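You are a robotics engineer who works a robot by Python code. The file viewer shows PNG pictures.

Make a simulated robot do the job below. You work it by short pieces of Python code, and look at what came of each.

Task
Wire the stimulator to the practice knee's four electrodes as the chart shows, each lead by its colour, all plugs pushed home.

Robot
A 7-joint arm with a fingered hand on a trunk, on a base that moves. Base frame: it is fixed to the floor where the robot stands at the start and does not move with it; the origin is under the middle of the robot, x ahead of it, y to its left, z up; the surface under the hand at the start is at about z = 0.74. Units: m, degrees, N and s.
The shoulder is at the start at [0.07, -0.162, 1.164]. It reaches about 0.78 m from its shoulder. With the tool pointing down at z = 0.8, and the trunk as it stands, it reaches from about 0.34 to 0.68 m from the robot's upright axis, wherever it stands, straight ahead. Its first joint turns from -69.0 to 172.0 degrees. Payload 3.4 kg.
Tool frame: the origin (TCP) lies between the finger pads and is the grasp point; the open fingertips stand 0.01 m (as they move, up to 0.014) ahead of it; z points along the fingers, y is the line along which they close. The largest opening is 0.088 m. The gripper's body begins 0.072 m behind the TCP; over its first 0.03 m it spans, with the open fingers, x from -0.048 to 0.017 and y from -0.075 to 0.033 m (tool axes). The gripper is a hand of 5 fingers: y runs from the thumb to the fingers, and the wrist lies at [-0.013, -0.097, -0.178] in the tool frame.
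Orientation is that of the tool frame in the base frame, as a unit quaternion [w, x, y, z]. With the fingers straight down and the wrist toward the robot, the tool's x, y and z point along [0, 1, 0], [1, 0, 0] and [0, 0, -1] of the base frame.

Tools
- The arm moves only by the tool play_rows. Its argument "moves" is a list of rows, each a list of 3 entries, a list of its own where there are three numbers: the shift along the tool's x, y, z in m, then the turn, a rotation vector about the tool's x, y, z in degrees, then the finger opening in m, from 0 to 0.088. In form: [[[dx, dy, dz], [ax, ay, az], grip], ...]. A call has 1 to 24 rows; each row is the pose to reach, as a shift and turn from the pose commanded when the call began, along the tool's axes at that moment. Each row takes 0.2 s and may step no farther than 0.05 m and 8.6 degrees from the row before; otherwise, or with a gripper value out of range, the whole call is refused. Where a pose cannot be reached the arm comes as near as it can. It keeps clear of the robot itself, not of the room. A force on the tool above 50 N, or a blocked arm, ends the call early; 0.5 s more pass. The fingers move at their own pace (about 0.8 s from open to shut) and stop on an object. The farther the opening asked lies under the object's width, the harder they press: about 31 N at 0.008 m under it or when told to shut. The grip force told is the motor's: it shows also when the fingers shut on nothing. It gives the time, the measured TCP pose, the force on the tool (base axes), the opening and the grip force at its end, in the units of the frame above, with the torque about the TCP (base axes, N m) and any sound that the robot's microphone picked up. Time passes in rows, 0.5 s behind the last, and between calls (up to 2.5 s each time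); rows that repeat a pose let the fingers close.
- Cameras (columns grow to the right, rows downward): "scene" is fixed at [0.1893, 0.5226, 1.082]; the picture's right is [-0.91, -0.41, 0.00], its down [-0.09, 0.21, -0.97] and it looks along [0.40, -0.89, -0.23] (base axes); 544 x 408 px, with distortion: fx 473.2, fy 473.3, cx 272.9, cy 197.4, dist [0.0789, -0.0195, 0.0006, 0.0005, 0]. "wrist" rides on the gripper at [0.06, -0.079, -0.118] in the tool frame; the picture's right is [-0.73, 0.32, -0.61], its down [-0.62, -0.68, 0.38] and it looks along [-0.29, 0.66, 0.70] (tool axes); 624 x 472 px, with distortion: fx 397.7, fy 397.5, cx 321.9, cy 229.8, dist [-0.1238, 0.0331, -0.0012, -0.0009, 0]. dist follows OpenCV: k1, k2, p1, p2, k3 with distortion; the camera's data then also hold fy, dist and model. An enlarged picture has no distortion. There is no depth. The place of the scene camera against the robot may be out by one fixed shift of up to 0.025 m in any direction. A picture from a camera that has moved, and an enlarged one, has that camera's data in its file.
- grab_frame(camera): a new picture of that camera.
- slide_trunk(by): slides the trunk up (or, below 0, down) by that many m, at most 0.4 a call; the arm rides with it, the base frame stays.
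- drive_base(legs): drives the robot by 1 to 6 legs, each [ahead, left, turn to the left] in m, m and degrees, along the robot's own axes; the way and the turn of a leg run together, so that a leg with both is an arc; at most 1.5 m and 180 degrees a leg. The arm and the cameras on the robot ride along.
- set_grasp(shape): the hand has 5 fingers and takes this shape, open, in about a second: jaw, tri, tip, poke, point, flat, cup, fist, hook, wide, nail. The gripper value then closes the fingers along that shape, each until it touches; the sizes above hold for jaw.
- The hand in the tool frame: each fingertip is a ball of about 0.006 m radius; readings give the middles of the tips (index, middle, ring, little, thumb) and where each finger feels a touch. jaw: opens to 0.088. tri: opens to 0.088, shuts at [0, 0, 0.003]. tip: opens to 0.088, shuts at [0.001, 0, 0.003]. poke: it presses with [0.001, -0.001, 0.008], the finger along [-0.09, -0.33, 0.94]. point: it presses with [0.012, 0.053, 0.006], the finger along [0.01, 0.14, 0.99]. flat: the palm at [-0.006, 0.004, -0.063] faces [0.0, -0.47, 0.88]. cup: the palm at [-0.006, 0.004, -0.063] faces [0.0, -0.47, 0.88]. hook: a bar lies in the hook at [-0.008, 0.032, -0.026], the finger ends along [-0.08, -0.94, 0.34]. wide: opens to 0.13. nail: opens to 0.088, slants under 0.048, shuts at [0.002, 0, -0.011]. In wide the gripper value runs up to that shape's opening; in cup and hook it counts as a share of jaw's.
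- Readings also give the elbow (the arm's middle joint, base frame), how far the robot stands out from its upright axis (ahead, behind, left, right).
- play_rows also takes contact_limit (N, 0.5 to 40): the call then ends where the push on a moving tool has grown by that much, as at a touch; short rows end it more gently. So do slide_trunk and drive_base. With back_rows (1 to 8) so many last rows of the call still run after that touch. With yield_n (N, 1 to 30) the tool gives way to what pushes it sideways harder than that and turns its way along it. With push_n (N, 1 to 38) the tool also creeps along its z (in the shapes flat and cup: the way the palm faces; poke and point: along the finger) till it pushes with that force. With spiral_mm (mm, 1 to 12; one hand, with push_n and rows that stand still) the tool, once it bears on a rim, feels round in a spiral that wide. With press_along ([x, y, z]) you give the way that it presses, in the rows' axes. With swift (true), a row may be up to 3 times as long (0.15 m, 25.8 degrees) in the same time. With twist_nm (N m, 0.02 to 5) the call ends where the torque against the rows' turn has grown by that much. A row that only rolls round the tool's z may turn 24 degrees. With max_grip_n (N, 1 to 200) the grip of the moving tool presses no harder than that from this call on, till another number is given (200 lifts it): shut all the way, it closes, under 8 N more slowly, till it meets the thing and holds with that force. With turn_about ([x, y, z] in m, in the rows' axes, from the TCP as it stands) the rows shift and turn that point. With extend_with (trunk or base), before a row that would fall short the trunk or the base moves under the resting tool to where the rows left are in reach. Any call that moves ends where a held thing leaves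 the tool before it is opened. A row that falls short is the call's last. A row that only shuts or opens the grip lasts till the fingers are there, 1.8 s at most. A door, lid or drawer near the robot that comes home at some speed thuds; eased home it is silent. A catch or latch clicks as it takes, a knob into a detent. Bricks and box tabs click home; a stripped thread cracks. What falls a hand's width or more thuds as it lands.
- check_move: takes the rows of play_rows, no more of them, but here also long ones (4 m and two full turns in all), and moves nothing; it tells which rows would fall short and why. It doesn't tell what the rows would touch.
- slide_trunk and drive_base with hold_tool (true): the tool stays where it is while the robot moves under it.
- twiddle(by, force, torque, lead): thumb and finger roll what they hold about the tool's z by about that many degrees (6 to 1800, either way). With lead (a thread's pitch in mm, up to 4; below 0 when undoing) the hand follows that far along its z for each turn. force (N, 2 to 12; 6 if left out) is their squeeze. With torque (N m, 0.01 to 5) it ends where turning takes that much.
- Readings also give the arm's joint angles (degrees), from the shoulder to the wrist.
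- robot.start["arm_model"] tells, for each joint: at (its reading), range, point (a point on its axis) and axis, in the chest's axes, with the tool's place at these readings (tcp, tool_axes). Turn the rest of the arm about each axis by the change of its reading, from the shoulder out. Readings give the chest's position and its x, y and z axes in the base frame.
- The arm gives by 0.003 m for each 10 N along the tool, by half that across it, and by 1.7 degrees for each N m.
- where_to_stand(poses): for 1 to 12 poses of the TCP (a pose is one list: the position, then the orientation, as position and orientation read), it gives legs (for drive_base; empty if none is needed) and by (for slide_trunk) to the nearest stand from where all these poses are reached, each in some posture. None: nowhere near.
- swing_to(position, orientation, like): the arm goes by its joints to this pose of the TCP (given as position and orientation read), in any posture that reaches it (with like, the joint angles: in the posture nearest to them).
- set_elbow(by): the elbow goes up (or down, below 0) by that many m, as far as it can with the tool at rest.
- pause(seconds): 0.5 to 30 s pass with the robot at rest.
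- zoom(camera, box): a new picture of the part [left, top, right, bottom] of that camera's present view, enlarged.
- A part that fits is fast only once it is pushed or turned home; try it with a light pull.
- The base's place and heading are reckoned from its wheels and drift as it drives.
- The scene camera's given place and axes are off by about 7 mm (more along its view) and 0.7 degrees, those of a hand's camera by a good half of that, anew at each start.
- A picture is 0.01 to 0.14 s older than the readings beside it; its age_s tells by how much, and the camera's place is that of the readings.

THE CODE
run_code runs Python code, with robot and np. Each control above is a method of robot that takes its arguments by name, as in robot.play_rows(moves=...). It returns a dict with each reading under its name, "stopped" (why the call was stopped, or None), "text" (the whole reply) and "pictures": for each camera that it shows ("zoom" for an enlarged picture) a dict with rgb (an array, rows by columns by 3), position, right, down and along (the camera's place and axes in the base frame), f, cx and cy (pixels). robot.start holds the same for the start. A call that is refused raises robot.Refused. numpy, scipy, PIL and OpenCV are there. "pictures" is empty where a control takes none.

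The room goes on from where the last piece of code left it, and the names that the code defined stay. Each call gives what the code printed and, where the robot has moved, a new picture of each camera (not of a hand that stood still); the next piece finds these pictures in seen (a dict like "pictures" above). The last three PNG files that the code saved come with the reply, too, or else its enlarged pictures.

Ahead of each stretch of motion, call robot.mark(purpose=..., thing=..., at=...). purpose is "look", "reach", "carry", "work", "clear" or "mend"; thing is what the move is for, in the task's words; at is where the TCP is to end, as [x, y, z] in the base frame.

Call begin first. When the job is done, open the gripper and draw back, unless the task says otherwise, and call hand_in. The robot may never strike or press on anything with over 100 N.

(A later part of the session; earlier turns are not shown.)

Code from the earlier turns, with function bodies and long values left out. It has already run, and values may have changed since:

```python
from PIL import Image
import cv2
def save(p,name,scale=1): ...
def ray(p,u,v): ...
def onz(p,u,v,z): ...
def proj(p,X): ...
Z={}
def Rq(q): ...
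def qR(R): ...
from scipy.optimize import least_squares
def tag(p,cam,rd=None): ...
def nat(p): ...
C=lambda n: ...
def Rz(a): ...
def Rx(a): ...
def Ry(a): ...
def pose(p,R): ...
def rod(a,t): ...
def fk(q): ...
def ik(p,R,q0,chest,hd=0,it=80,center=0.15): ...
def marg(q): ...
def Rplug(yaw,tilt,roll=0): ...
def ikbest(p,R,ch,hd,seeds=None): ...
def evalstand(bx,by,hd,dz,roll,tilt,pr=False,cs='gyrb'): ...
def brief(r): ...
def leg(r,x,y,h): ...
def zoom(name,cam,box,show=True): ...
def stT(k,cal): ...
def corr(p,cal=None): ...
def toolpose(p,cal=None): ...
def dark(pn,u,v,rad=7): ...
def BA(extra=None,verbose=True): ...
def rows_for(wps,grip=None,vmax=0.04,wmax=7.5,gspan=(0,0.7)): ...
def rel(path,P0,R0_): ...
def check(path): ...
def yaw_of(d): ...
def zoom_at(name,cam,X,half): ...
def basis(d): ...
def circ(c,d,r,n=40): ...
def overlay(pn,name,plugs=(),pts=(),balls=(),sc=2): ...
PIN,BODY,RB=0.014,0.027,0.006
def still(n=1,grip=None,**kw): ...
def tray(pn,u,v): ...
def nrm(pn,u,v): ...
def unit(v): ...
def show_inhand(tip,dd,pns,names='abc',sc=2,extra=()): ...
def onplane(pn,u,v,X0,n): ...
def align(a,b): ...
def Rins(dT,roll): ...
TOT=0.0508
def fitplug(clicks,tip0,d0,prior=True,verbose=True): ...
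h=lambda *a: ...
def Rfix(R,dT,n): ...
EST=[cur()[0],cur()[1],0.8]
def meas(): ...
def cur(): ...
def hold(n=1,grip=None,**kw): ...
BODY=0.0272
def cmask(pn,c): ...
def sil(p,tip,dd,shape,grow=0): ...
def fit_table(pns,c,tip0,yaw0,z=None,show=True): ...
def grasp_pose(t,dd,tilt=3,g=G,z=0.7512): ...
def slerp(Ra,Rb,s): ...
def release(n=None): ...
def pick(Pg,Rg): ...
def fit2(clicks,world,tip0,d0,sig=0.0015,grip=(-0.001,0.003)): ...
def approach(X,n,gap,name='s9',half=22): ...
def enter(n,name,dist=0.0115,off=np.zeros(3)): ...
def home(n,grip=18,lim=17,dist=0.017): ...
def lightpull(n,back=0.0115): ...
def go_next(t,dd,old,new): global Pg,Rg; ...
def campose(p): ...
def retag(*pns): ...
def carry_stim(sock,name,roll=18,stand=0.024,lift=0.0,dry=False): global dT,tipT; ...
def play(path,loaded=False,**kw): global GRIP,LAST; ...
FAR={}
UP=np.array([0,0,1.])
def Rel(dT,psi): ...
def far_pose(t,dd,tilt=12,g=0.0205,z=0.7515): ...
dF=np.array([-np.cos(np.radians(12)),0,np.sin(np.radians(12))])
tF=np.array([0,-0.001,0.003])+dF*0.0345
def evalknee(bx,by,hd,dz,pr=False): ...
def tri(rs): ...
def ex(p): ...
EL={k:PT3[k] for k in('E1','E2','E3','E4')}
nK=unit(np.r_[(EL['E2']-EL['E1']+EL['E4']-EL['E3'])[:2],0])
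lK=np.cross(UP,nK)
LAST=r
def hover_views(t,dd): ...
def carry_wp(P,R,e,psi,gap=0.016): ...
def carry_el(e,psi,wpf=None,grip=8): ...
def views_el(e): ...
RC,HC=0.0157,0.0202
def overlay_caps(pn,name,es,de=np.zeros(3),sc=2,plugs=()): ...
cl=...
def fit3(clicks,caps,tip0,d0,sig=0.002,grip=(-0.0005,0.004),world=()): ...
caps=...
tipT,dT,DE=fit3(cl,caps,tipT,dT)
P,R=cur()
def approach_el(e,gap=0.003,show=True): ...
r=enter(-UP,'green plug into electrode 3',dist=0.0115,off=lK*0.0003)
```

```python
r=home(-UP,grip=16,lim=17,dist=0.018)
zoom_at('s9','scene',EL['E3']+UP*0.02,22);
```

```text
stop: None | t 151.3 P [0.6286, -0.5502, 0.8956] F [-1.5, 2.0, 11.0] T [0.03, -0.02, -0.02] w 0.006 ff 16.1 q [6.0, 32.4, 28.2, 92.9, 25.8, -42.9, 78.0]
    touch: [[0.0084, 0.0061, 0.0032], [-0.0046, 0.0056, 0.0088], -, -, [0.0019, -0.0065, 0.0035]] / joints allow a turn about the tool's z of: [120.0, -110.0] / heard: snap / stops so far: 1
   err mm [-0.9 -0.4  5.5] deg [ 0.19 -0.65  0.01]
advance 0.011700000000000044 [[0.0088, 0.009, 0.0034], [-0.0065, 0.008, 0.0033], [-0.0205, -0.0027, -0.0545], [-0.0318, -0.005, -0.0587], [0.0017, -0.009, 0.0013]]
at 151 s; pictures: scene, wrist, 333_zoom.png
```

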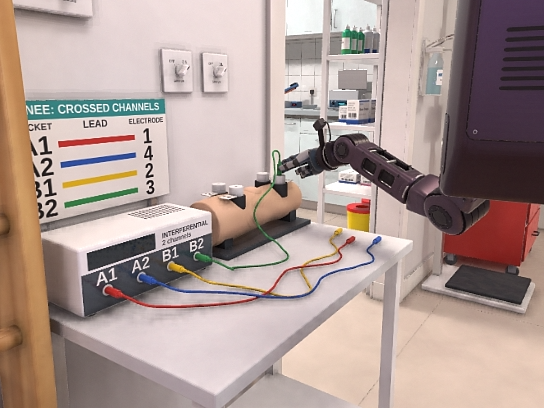

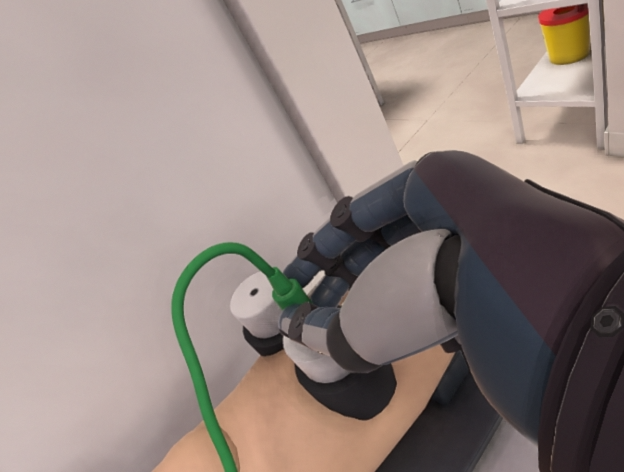

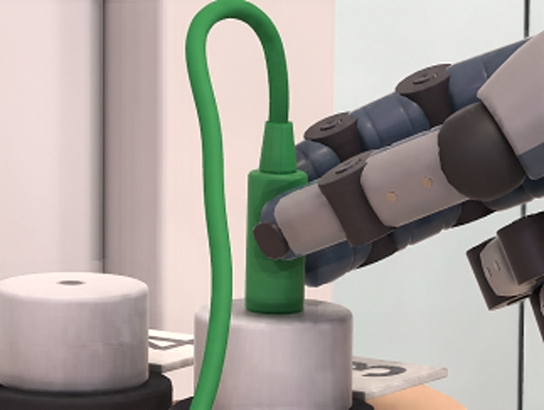

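```python
r=lightpull(-UP,0.0098)
zoom_at('s9','scene',EL['E3']+UP*0.02,22);save(Z['s9'],'a.png')
zoom('s_far2','scene',[320,215,400,275])
for c in 'yrb': FAR[c]=fit_table(['s_far2'],c,FAR[c][0],yaw_of(FAR[c][1]),show=False)
overlay('s_far2','b.png',[FAR[c] for c in 'yrb'],sc=1)
def far_pose(t,dd,tilt=12,g=0.0198,z=0.7515):
    R=Rplug(yaw_of(-dd),-tilt,-3);P=t-dd*(PIN+g)-dd*0.003*np.sin(np.radians(tilt))+R[:,1]*0.0003;P[2]=z;return P,R
t,dd=FAR['b'];Pg,Rg=far_pose(t,dd)
def wp_leave(Pg,Rg):
    P,R=cur();zb=-R[:,2];Rm=slerp(R,Rg,[0.15,0.85]);v=Pg-P;v[2]=0
    return [(P+zb*0.028,R),(P+zb*0.06+0.12*v,Rm[0]),(Pg-0.08*v+UP*0.07,Rm[1]),(Pg+UP*0.016,Rg)]
dF24=unit([-0.91,0.03,0.41]);tF24=np.array([-0.0298,0.0005,0.02])
def wp_blue(P,R,e,psi,dT=dF24,tT=tF24):
    Ri=Rel(dT,psi);Pi=EL[e]+UP*0.016-Ri@tT;Rm=slerp(R,Ri,[0.25,0.8])
    return [(np.r_[P[:2]+[0.04,0.02],0.85],Rm[0]),(np.r_[(Pi-nK*0.10+lK*0.085)[:2],0.975],Rm[1]),(np.r_[(Pi-nK*0.015+lK*0.06)[:2],0.975],Ri),(np.r_[(Pi+lK*0.004)[:2],0.968],Ri),(Pi,Ri)]
wp=wp_leave(Pg,Rg);print(check(rows_for(wp+[(Pg,Rg)])))
for dT_,tT_ in ((dF24,tF24),(dF,tF)):
    w2=wp_blue(Pg,Rg,'E4',62,dT_,tT_)
    print(check(rows_for(wp+w2+[(w2[-1][0]-UP*0.04,w2[-1][1])])))
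    print(ikbest(w2[-1][0]-UP*0.035,w2[-1][1],np.array(LAST['chest position']),0,[[72,57,-106,51,65,25,115],LAST['joint angles']]))
```

```text
stop: None | t 152.4 P [0.6279, -0.5499, 0.8983] F [-3.1, 1.8, 1.5] T [0.05, 0.02, -0.02] w 0.0059 ff 15.9 q [6.3, 32.6, 28.2, 93.8, 25.5, -44.9, 78.4]
    mean force: [-3.03, 1.3, 0.54] / touch: [[0.0093, 0.0041, 0.0028], [-0.005, 0.0058, 0.009], -, -, [0.0019, -0.0062, 0.0032]] / joints allow a turn about the tool's z of: [120.0, -110.0] / stops so far: 1
   err mm [-1.6 -0.1 -1.6] deg [ 0.31  0.2  -0.11]
y tip [ 0.4844 -0.594   0.747 ] yaw 178.4 score -2.99
r tip [ 0.4374 -0.5417  0.747 ] yaw 173.4 score -3.08
b tip [ 0.3824 -0.5672  0.747 ] yaw 174.0 score -2.98
every row is in reach
fingertips at the last pose, as now bent (base frame): [[0.397, -0.526, 0.746], [0.394, -0.542, 0.75], [0.38, -0.542, 0.809], [0.377, -0.551, 0.814], [0.378, -0.533, 0.748]]
every row is in reach
fingertips at the last pose, as now bent (base frame): [[0.693, -0.56, 0.896], [0.688, -0.565, 0.882], [0.643, -0.604, 0.893], [0.636, -0.608, 0.886], [0.676, -0.553, 0.889]]
(np.float64(9.726259717347332), array([  73.8711,   60.2167, -123.3582,   29.7263,   38.7428,   46.836 ,
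        145.3541]), array([ 0.3308, -0.4651,  1.0692]), array([ 0.5026, -0.6309,  0.9599]))
would fall short: row 23, 24 (row 23: the arm is stretched; short by 0.004 m and 0.0 degrees; the last pose is in reach with the trunk moved by -0.05 m; with extend_with the robot looks for a place from which the rows are in reach)
fingertips at the last pose, as now bent (base frame): [[0.694, -0.559, 0.897], [0.691, -0.561, 0.882], [0.646, -0.601, 0.88], [0.641, -0.605, 0.871], [0.678, -0.55, 0.889]]
(np.float64(-2.693972960027402), array([  63.4846,   55.2344, -118.6478,   19.478 ,   52.9616,   57.7468,
        144.0471]), array([ 0.3503, -0.4252,  1.0054]), array([ 0.4946, -0.6285,  0.9229]))
at 152 s; pictures: scene, wrist, a.png, b.png
```

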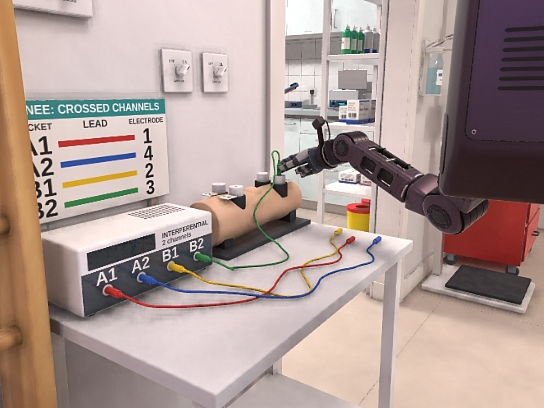

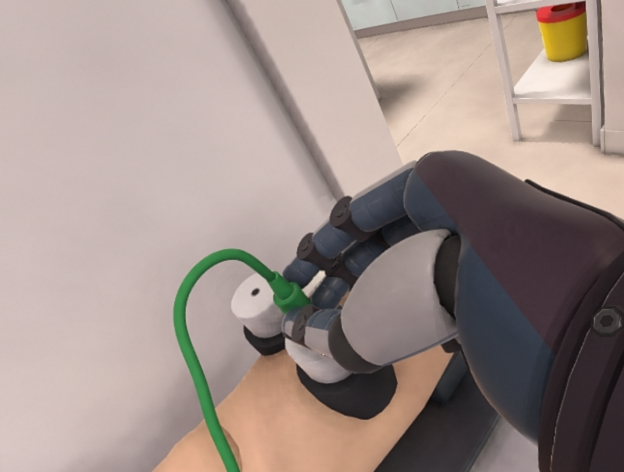

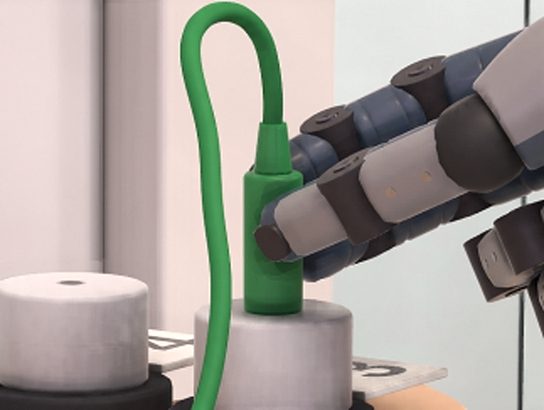

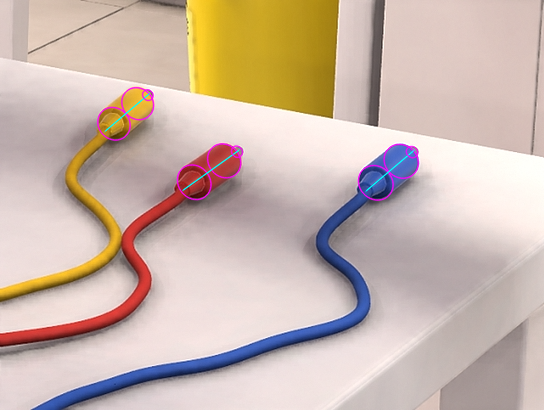

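```python
def release(w=0.024):
    P,R=cur();return play([(P,R,0.012),(P,R,w),(P,R,w)],loaded=True)
P,R=cur()
robot.mark(purpose='clear',thing='green plug in electrode 3',at=(P-R[:,2]*0.05).round(3).tolist())
release()
wp=wp_leave(Pg+UP*0.052,Rg);wp[2]=(wp[2][0]-UP*0.03,wp[2][1])
txt=check(rows_for(wp));print(txt[:200])
robot.mark(purpose='reach',thing='blue lead, electrode-end plug',at=Pg.round(3).tolist())
if txt.startswith('every'):
    r=play(rows_for(wp,vmax=0.035,grip=0.024));print(r['elbow'])
    if not r['stopped']:
        z0=r['chest position'][2]
        r=robot.slide_trunk(by=-0.05);brief(r);LAST=r;print(r['elbow'],r['chest position'])
        EST[0]=0.5*(EST[0]-UP*0.05)+0.5*meas()[0];EST[2]=0.5
        hover_views(t,dd)
```

```text
stop: None | t 154.2 P [0.6298, -0.5491, 0.8984] F [-0.5, 0.5, 0.2] T [0.0, 0.03, -0.03] w 0.0243 ff 0.1 q [6.4, 32.5, 28.2, 93.9, 25.3, -44.7, 78.4]
    mean force: [-0.83, 0.11, 0.01] / joints allow a turn about the tool's z of: [120.0, -110.0] / stops so far: 1
   err mm [ 0.3  0.7 -1.5] deg [ 0.15  0.18 -0.07]
every row is in reach
fingertips at the last pose, as now bent (base frame): [[0.406, -0.529, 0.815], [0.404, -0.543, 0.818], [0.377, -0.543, 0.869], [0.375, -0.552, 0.877], [0.369, -0.532, 0.816]]
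stop: None | t 158.6 P [0.3859, -0.5336, 0.8176] F [0.2, 0.3, 0.5] T [-0.02, -0.02, 0.0] w 0.0243 ff 0.0 q [-50.0, 45.5, 47.5, 119.2, 49.5, -53.5, -0.3]
    joints allow a turn about the tool's z of: [40.0, -210.0] / stops so far: 1
   err mm [-0.4 -0.6 -1.9] deg [ 0.28 -0.08  0.14]
[0.0248, -0.4439, 0.9859]
stop: None | t 159.8 P [0.3869, -0.5333, 0.7686] F [0.0, -0.6, -0.4] T [0.04, 0.06, 0.0] w 0.0243 ff 0.1 q [-49.7, 45.3, 47.5, 119.2, 49.5, -53.8, -0.5]
    stops so far: 1
[0.0266, -0.4439, 0.9405] [0.0982, -0.0501, 1.084]
at 160 s; pictures: scene, wrist, a.png, b.png
```

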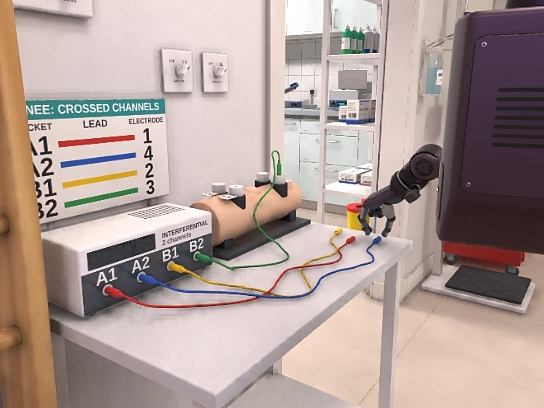

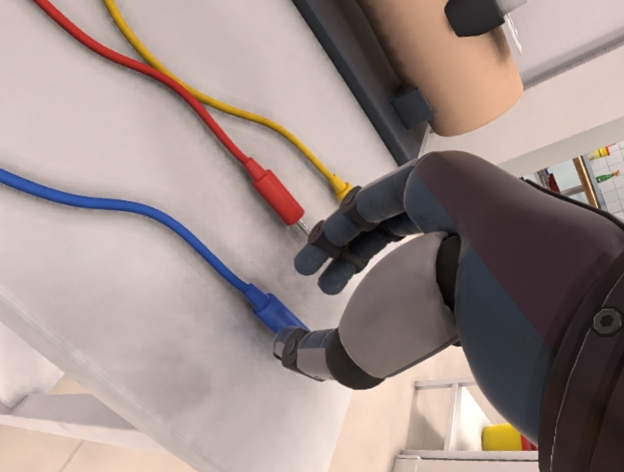

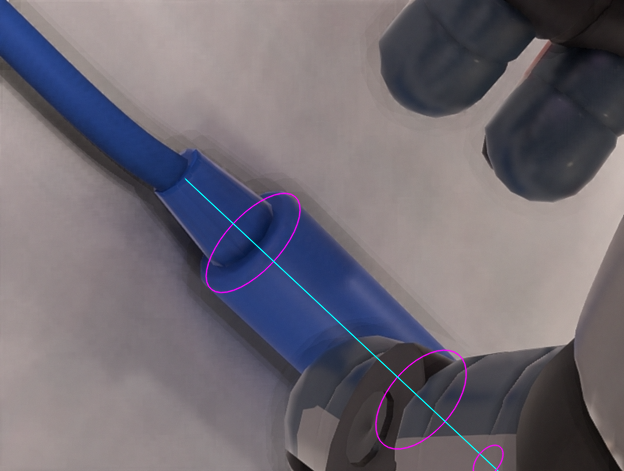

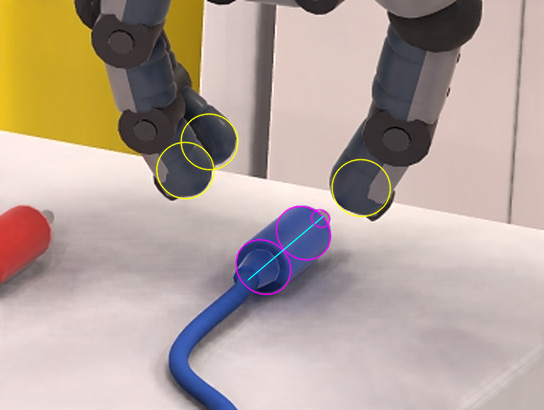

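```python
ok=True
for dT_,tT_ in ((dF24,tF24),(dF,tF)):
    w2=wp_blue(Pg,Rg,'E4',62,dT_,tT_)
    txt=check(rows_for([(Pg,Rg)]+w2+[(w2[-1][0]-UP*0.04,w2[-1][1])]));print(txt[:250]);ok&=txt.startswith('every')
def pick_far(name,e):
    r=play(rows_for([(Pg+[0,0,0.001],Rg)],vmax=0.008,grip=0.021,gspan=(0,0.5)))
    r=hold(4,push_n=4)
    r=hold(3,grip=0.0,push_n=4,max_grip_n=5);print(r['fingertips'])
    if r['grip_width']>0.005 and r['finger_force']>3:
        robot.mark(purpose='carry',thing=name,at=(EL[e]+[0,0,0.05]).round(3).tolist())
        P,R=cur()
        r=play([(P+[0,0,0.003],R,0),(P+[0.001,0.002,0.010],R,0),(P+[0.004,0.005,0.018],R,0)]);print(r['fingertips'])
    P,R=cur()
    zoom_at('w_h','wrist',P,70);zoom_at('s_h','scene',P,22);retag('w_h','s_h')
if ok: pick_far('blue lead to electrode 4','E4')
```

```text
every row is in reach
fingertips at the last pose, as now bent (base frame): [[0.698, -0.566, 0.894], [0.694, -0.571, 0.881], [0.643, -0.596, 0.89], [0.637, -0.602, 0.884], [0.667, -0.547, 0.889]]
every row is in reach
fingertips at the last pose, as now bent (base frame): [[0.699, -0.565, 0.896], [0.698, -0.567, 0.882], [0.647, -0.593, 0.879], [0.642, -0.598, 0.871], [0.67, -0.545, 0.889]]
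stop: None | t 160.8 P [0.3849, -0.5327, 0.7527] F [-0.3, -0.6, -0.1] T [-0.01, 0.01, 0.01] w 0.0216 ff 0.0 q [-48.6, 44.5, 44.6, 117.3, 47.9, -51.6, -1.1]
    joints allow a turn about the tool's z of: [50.0, -340.0] / stops so far: 1
   err mm [-1.4  0.3  0.2] deg [ 0.28 -0.08  0.14]
stop: None | t 161.9 P [0.3856, -0.5338, 0.7519] F [-0.8, 1.7, 5.1] T [0.02, 0.13, -0.01] w 0.0205 ff 0.0 q [-48.4, 44.7, 44.3, 117.0, 47.8, -51.5, -1.2]
    mean force: [-0.44, 0.43, 2.93] / touch: [-, -, -, -, [0.0017, -0.0204, 0.0096]] / joints allow a turn about the tool's z of: [50.0, -340.0] / stops so far: 1
   err mm [-0.1 -0.9 -0.7] deg [ 0.16 -0.05  0.08]
stop: None | t 163.5 P [0.3853, -0.534, 0.7517] F [-0.2, -0.6, 3.3] T [0.0, -0.02, -0.02] w 0.0062 ff 5.0 q [-48.5, 44.5, 44.4, 117.1, 47.9, -51.3, -1.3]
    mean force: [-0.07, 0.02, 3.37] / touch: [[0.0089, 0.0075, 0.0062], [-0.0069, 0.0045, 0.0047], -, -, [-0.0008, -0.0079, 0.0045]] / joints allow a turn about the tool's z of: [50.0, -340.0] / stops so far: 1
   err mm [-0.3 -0.2 -0.2] deg [-0.01 -0.14  0.18]
[[0.0071, 0.0091, 0.0028], [-0.0064, 0.0089, 0.0024], [-0.0212, -0.0059, -0.0504], [-0.0302, -0.0062, -0.0554], [-0.0013, -0.0107, 0.0025]]
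stop: None | t 164.6 P [0.3889, -0.529, 0.7673] F [0.1, 0.0, -1.2] T [0.01, -0.03, 0.0] w 0.006 ff 5.1 q [-48.9, 45.3, 46.6, 119.7, 48.4, -54.4, 0.5]
    touch: [[0.0073, 0.0051, 0.0034], [-0.0082, 0.0035, 0.0049], -, -, [-0.0004, -0.006, 0.0022]] / joints allow a turn about the tool's z of: [40.0, -210.0] / stops so far: 1
   err mm [-0.4  0.  -2.4] deg [ 0.01  0.14 -0.18]
[[0.0071, 0.0091, 0.0028], [-0.0086, 0.0075, 0.0028], [-0.0203, -0.0049, -0.0533], [-0.0304, -0.0048, -0.0578], [0.0002, -0.0112, 0.0035]]
at 165 s; pictures: scene, wrist, 359_zoom.png, 361_zoom.png
```

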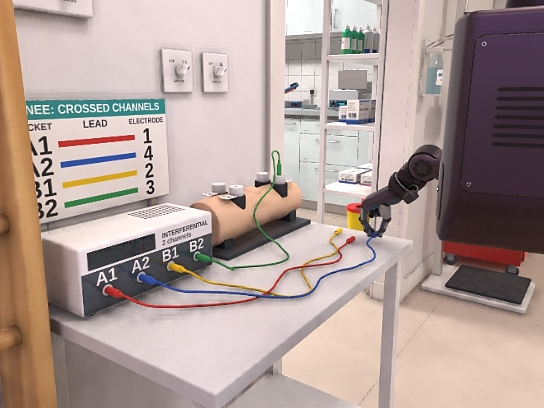

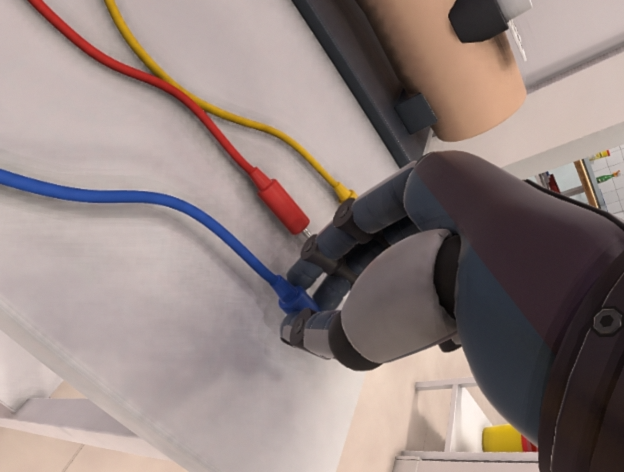

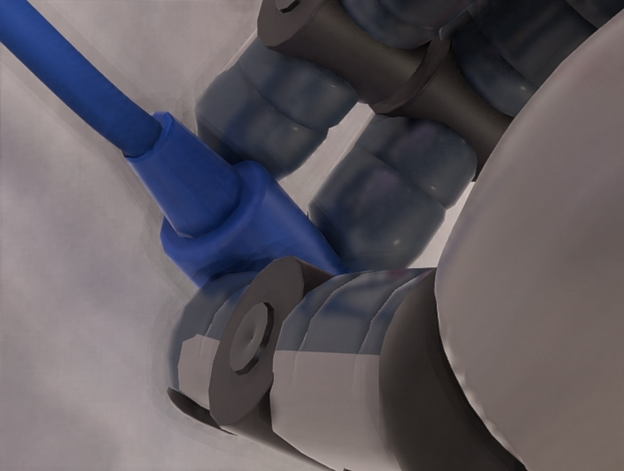

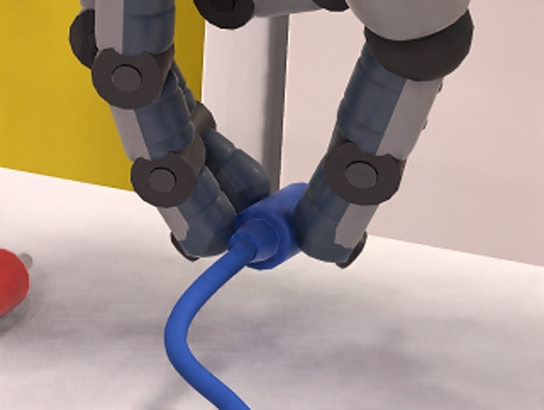

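```python
P,R=cur();w2=wp_blue(P,R,'E4',62)
path=rows_for(w2[:2],vmax=0.028,wmax=6.5);txt=check(path);print(txt[:100])
if txt.startswith('every'):
    r=play(path,max_grip_n=7);print(r['fingertips'])
    P,R=cur()
    zoom_at('w8','wrist',P+R@np.array([0.002,0,0.003]),75);zoom_at('s8','scene',P-UP*0.005,27);retag('w8','s8')
    show_inhand(tF24,dF24,['w8','s8'])
```

```text
every row is in reach
fingertips at the last pose, as now bent (base frame): [[0.611, -0.457, 0.977]
stop: None | t 168.5 P [0.5985, -0.4579, 0.9745] F [-0.6, 0.1, 0.5] T [0.01, 0.02, 0.0] w 0.0051 ff 6.8 q [-17.9, 78.0, 28.1, 100.9, 88.5, -40.5, 52.1]
    touch: [[0.0077, 0.0056, 0.0029], [-0.0066, 0.0057, 0.0056], -, -, [0.0, -0.0056, 0.003]] / joints allow a turn about the tool's z of: [110.0, -80.0] / stops so far: 1
   err mm [ 0.4  0.2 -0.5] deg [-0.13 -0.15 -0.26]
[[0.0071, 0.0091, 0.0028], [-0.0066, 0.0076, 0.0032], [-0.0214, -0.0041, -0.0549], [-0.0308, -0.0033, -0.0593], [-0.0014, -0.0105, 0.0024]]
at 169 s; pictures: scene, wrist, a.png, b.png
```

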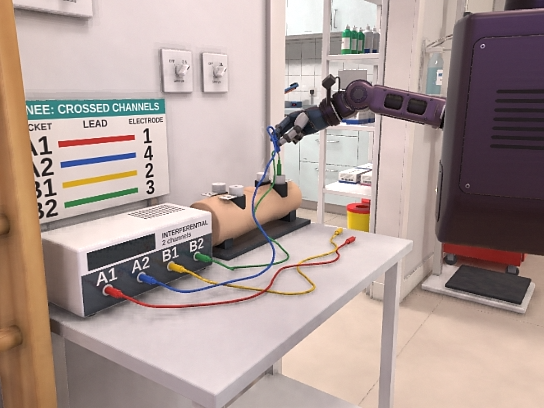

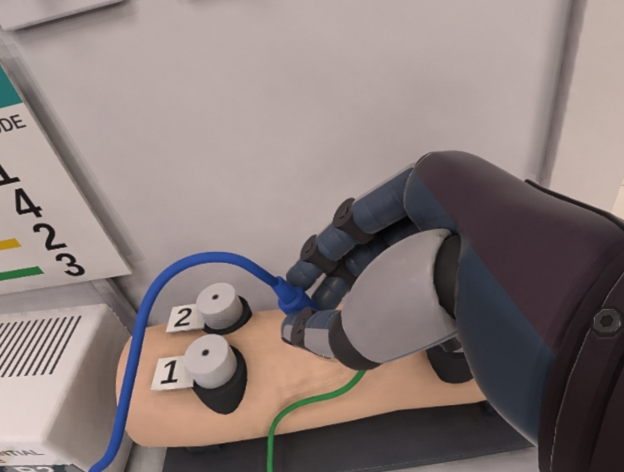

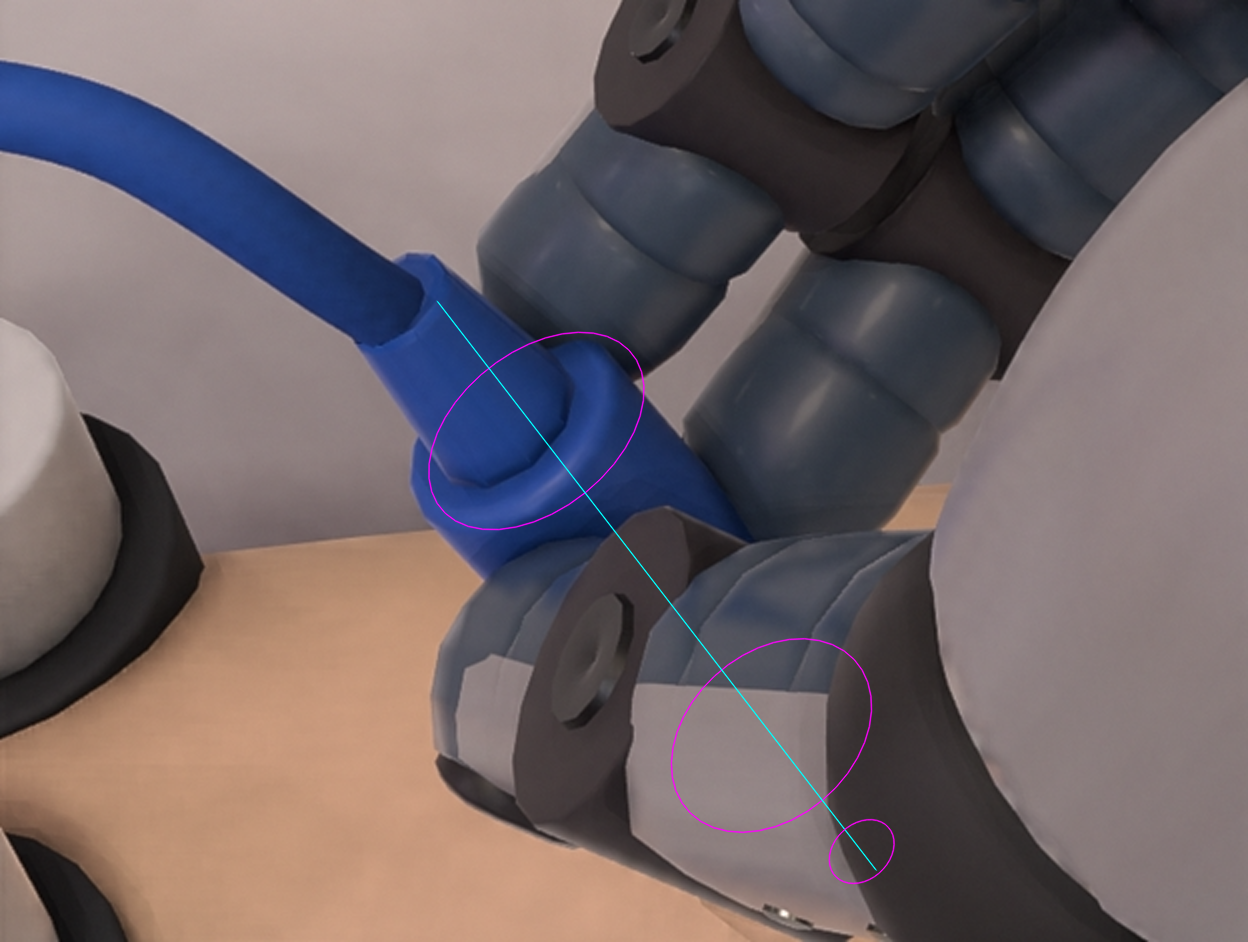

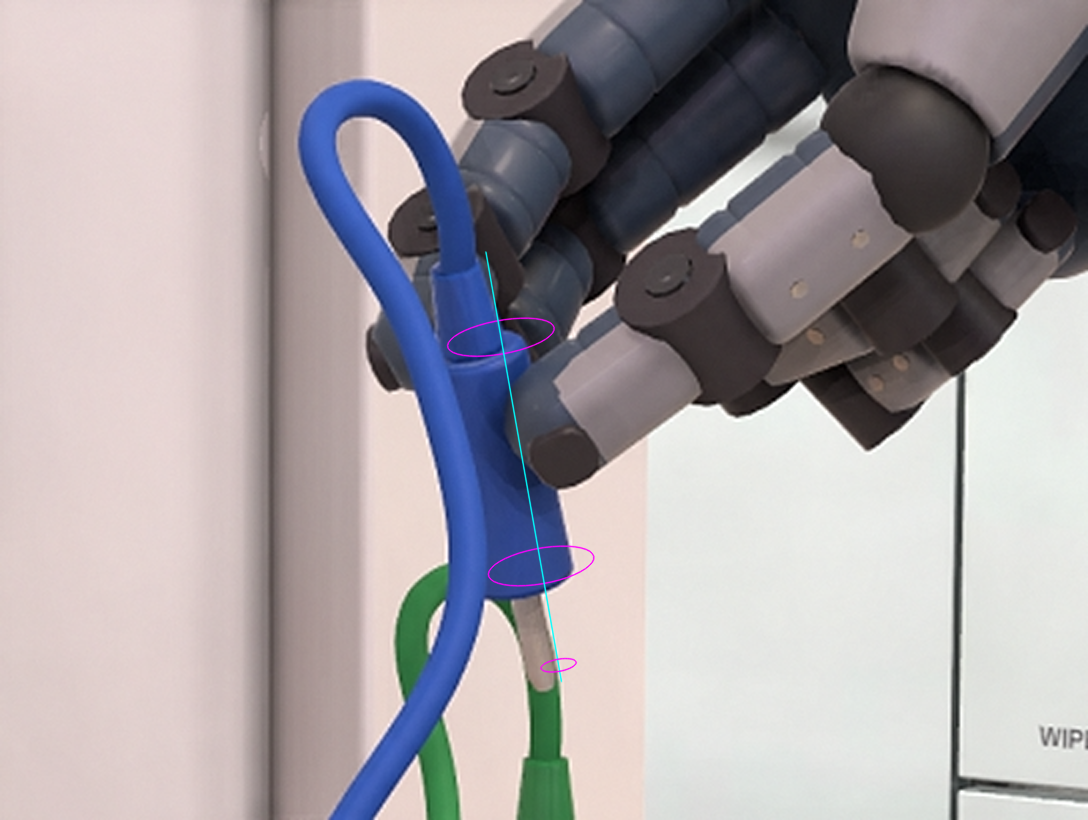

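```python
zoom_at('w12_e','wrist',(EL['E1']+EL['E2'])/2,60);retag('w12_e')
for e in ('E1','E2'):
    u,v=proj(C('w12_e'),EL[e])[0];uv=dark('w12_e',u,v,22);uv=dark('w12_e',*uv,14);print(e,(u,v),uv,onz(C('w12_e'),*uv,EL[e][2])-EL[e])
cl=h(('s8',0,544,691),('s8',TOT,458,268),('s8','e',560,510),('s8','e',572,565),('s8','e',529,362),('w8',TOT,401,300),('w8',PIN+BODY,515,428),('w8','e',650,398),('w8','e',740,520),('w8','e',430,520),('w8','e',480,572))
tipT,dT,DE=fit3(cl,[],tF24,dF24,world=[('w12_e',*dark('w12_e',*dark('w12_e',*proj(C('w12_e'),EL[e])[0],22),14),EL[e],0.0008) for e in ('E1','E2')])
P,R=cur();Ri=Rel(dT,62);Pi=EL['E4']+UP*0.014-Ri@tipT-DE
wp=[(np.r_[(Pi-nK*0.02+lK*0.065)[:2],0.982],Ri),(np.r_[(Pi+nK*0.003+lK*0.008)[:2],0.974],Ri),(Pi,Ri)]
path=rows_for(wp,vmax=0.02);txt=check(path+[(Pi-UP*0.04,Ri,0)]);print(txt[:200])
def views_el(e):
    P,R=cur()
    zoom_at('w8','wrist',P+R@np.array([0.002,0,0.003]),75);zoom_at('s8','scene',EL[e]+UP*0.028,25);zoom_at('w8c','wrist',EL[e]-UP*0.012,85);retag('w8','s8','w8c')
    overlay('w8','a.png',[(P+R@tipT,R@dT)]);overlay('s8','b.png',[(P+DE+R@tipT,R@dT)],pts=[EL[e]]);overlay_caps('w8c','c.png',list(EL),de=DE)
if txt.startswith('every'):
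    robot.mark(purpose='carry',thing='blue lead to electrode 4',at=Pi.round(3).tolist())
    r=play(path);print(r['fingertips']);views_el('E4')
```

```text
E1 (np.float64(300.1551081000164), np.float64(381.83224216352323)) (np.float64(298.39), np.float64(380.52)) [0.0003 0.0002 0.    ]
E2 (np.float64(355.27675361875254), np.float64(103.44124760631516)) (np.float64(353.41), np.float64(97.17)) [0.0015 0.0003 0.    ]
tip [-0.029   0.0002  0.0184] dir [-0.9257  0.0418  0.3758] offset [ 0.0025  0.001  -0.0026  0.    ] res [ 0.2 -0.3 -0.5  0.7 -0.3  0.  -0.6  1.5  0.4 -1.4 -1.1  0.9 -0.6  0.3
 -0.3  0.7  0.   1.1  0.1 -0.7  1.8  0.1  0.1  0.   1.2  0.5 -1.3] sd [0.4 0.6 0.8 0.6 0.4 0.7 0.6 0.7 0.3]
every row is in reach
fingertips at the last pose, as now bent (base frame): [[0.691, -0.563, 0.893], [0.686, -0.566, 0.88], [0.64, -0.604, 0.89], [0.635, -0.61, 0.882], [0.673, -0.552, 0.886]]
stop: None | t 171.7 P [0.6804, -0.5612, 0.9287] F [0.9, -0.1, 0.4] T [0.01, 0.01, 0.01] w 0.005 ff 7.3 q [38.5, 58.1, -4.0, 48.2, 103.1, -52.9, 15.6]
    touch: [[0.0067, 0.0051, 0.003], [-0.0063, 0.0048, 0.0051], -, -, [0.0001, -0.0059, 0.0038]] / joints allow a turn about the tool's z of: [60.0, -20.0] / stops so far: 1
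   err mm [ 1.3 -0.1 -0.8] deg [-0.36  0.3  -0.12]
[[0.0071, 0.0091, 0.0028], [-0.0066, 0.0076, 0.0032], [-0.0214, -0.0041, -0.0549], [-0.0308, -0.0033, -0.0593], [-0.0014, -0.0105, 0.0024]]
at 172 s; pictures: scene, wrist, a.png, b.png, c.png
```

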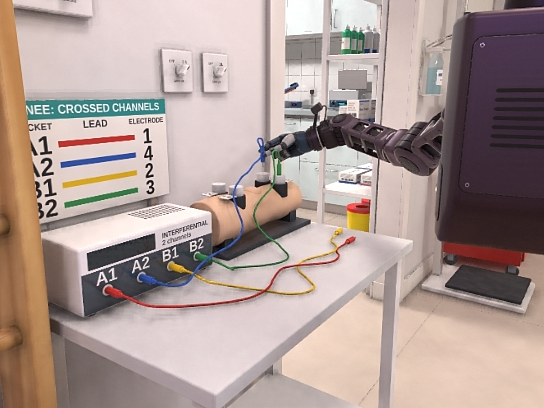

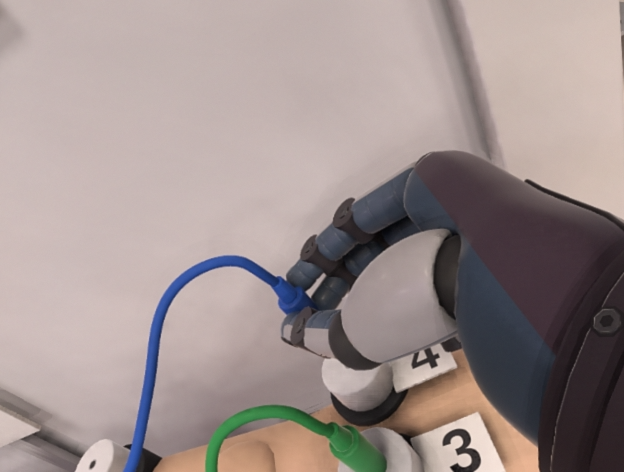

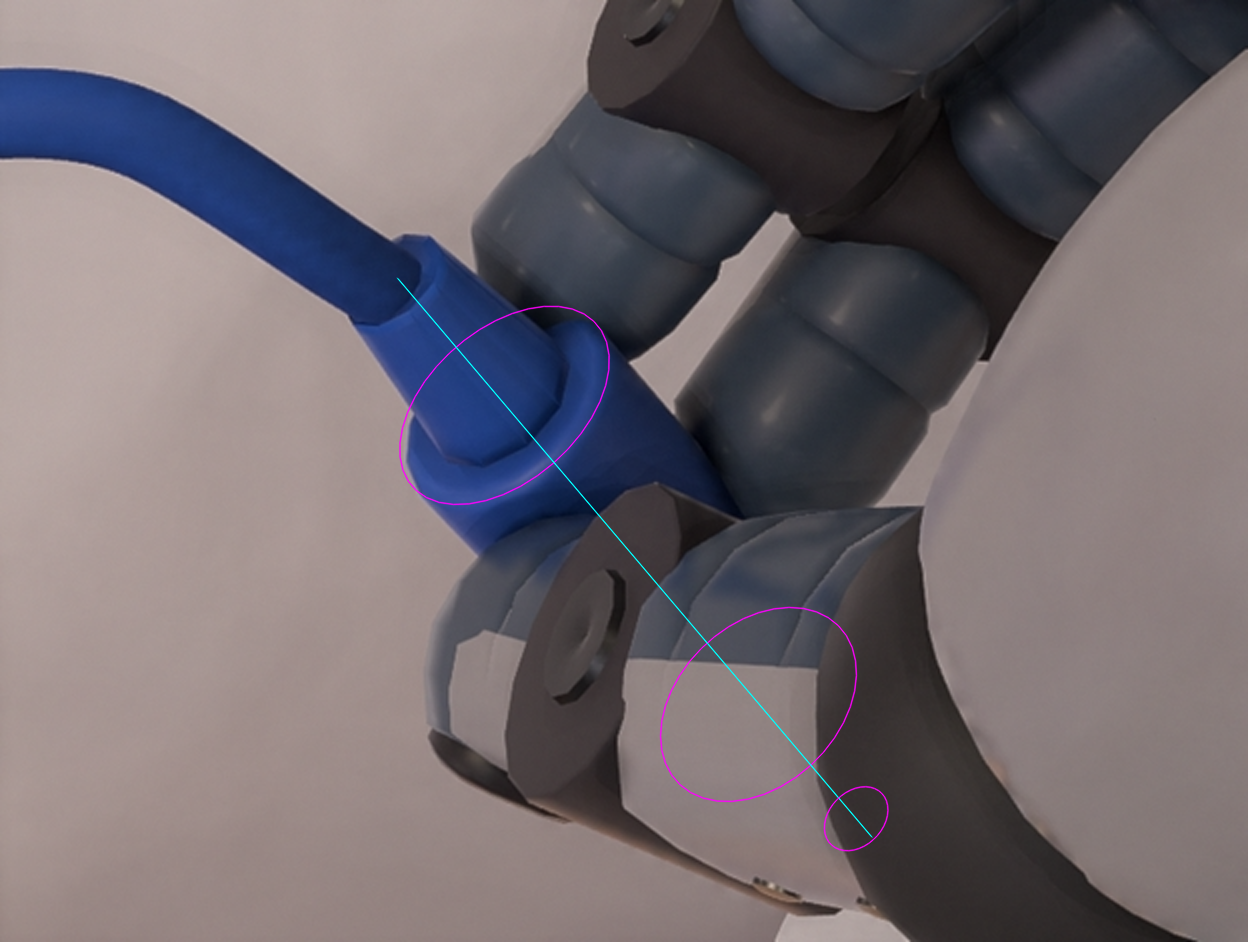

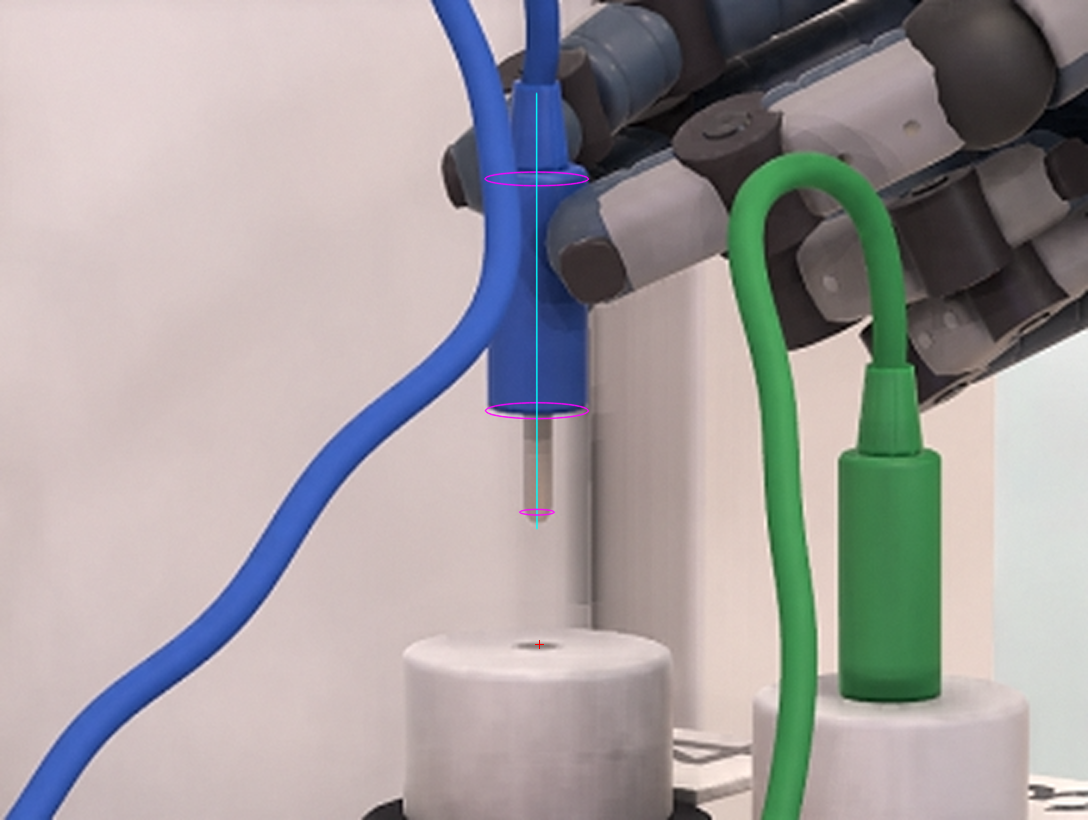

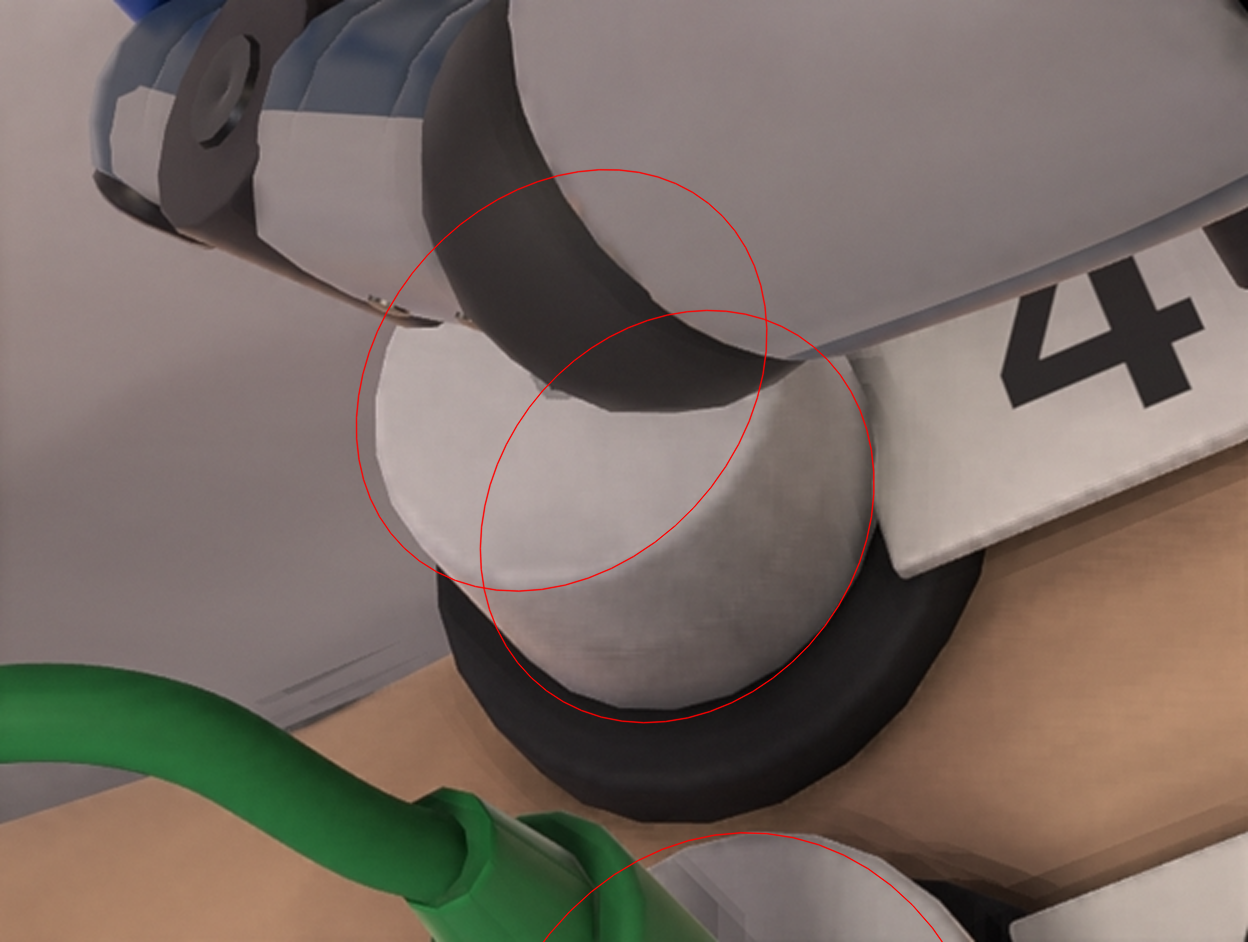

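```python
cl=h(('s8',0,538,524),('s8',TOT,538,84),('s8','e',488,380),('s8','e',587,380),('s8','e',587,320),('w8',TOT,393,279),('w8',PIN+BODY,507,409),('w8','e',640,372),('w8','e',730,495),('w8','e',425,497),('w8','e',475,550))
caps=h(('w8c',('E4','side'),445,573),('w8c',('E4','side'),530,660),('w8c',('E4','bot'),660,710),('w8c',('E4','bot'),800,652),('w8c',('E4','bot'),873,470),('w8c',('E4','top'),376,420),('w8c',('E3','top'),770,833))
tipT,dT,DE=fit3(cl,caps,tipT,dT)
P,R=cur();print(P+DE+R@tipT-EL['E4'],R@dT)
r=approach_el('E4')
```

```text
tip [-0.0291  0.0006  0.0187] dir [-0.9266  0.0446  0.3735] offset [ 0.0017  0.0014 -0.0014 -0.0002] res [ 0.2 -1.3 -0.4  1.4 -0.3 -0.6 -0.5  1.9  0.8 -1.3 -1.7  1.4 -0.5  0.1
 -0.3  0.2  0.1 -0.6 -0.1 -0.7 -0.3  0.2 -0.4  1.9  0.   0.  -0.6  0.9
  0.7 -0.7] sd [0.4 0.5 0.6 0.6 0.4 0.5 0.3 0.6 0.2]
[0.     0.0002 0.0147] [-0.0012 -0.0059 -1.    ]
stop: None | t 173.1 P [0.6804, -0.5611, 0.9155] F [0.1, -0.2, -0.2] T [-0.03, 0.02, 0.02] w 0.005 ff 7.1 q [37.9, 57.2, -3.3, 46.7, 103.7, -53.0, 13.7]
    touch: [[0.0072, 0.0051, 0.0027], [-0.0066, 0.0048, 0.0058], -, -, [-0.0001, -0.0066, 0.0032]] / joints allow a turn about the tool's z of: [60.0, -20.0] / stops so far: 1
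   err mm [ 0.9  0.5 -1.9] deg [-0.11  0.48 -0.02]
[[0.0071, 0.0091, 0.0028], [-0.0066, 0.0076, 0.0032], [-0.0214, -0.0041, -0.0549], [-0.0308, -0.0033, -0.0593], [-0.0014, -0.0105, 0.0024]]
at 173 s; pictures: scene, wrist, b.png, a.png
```

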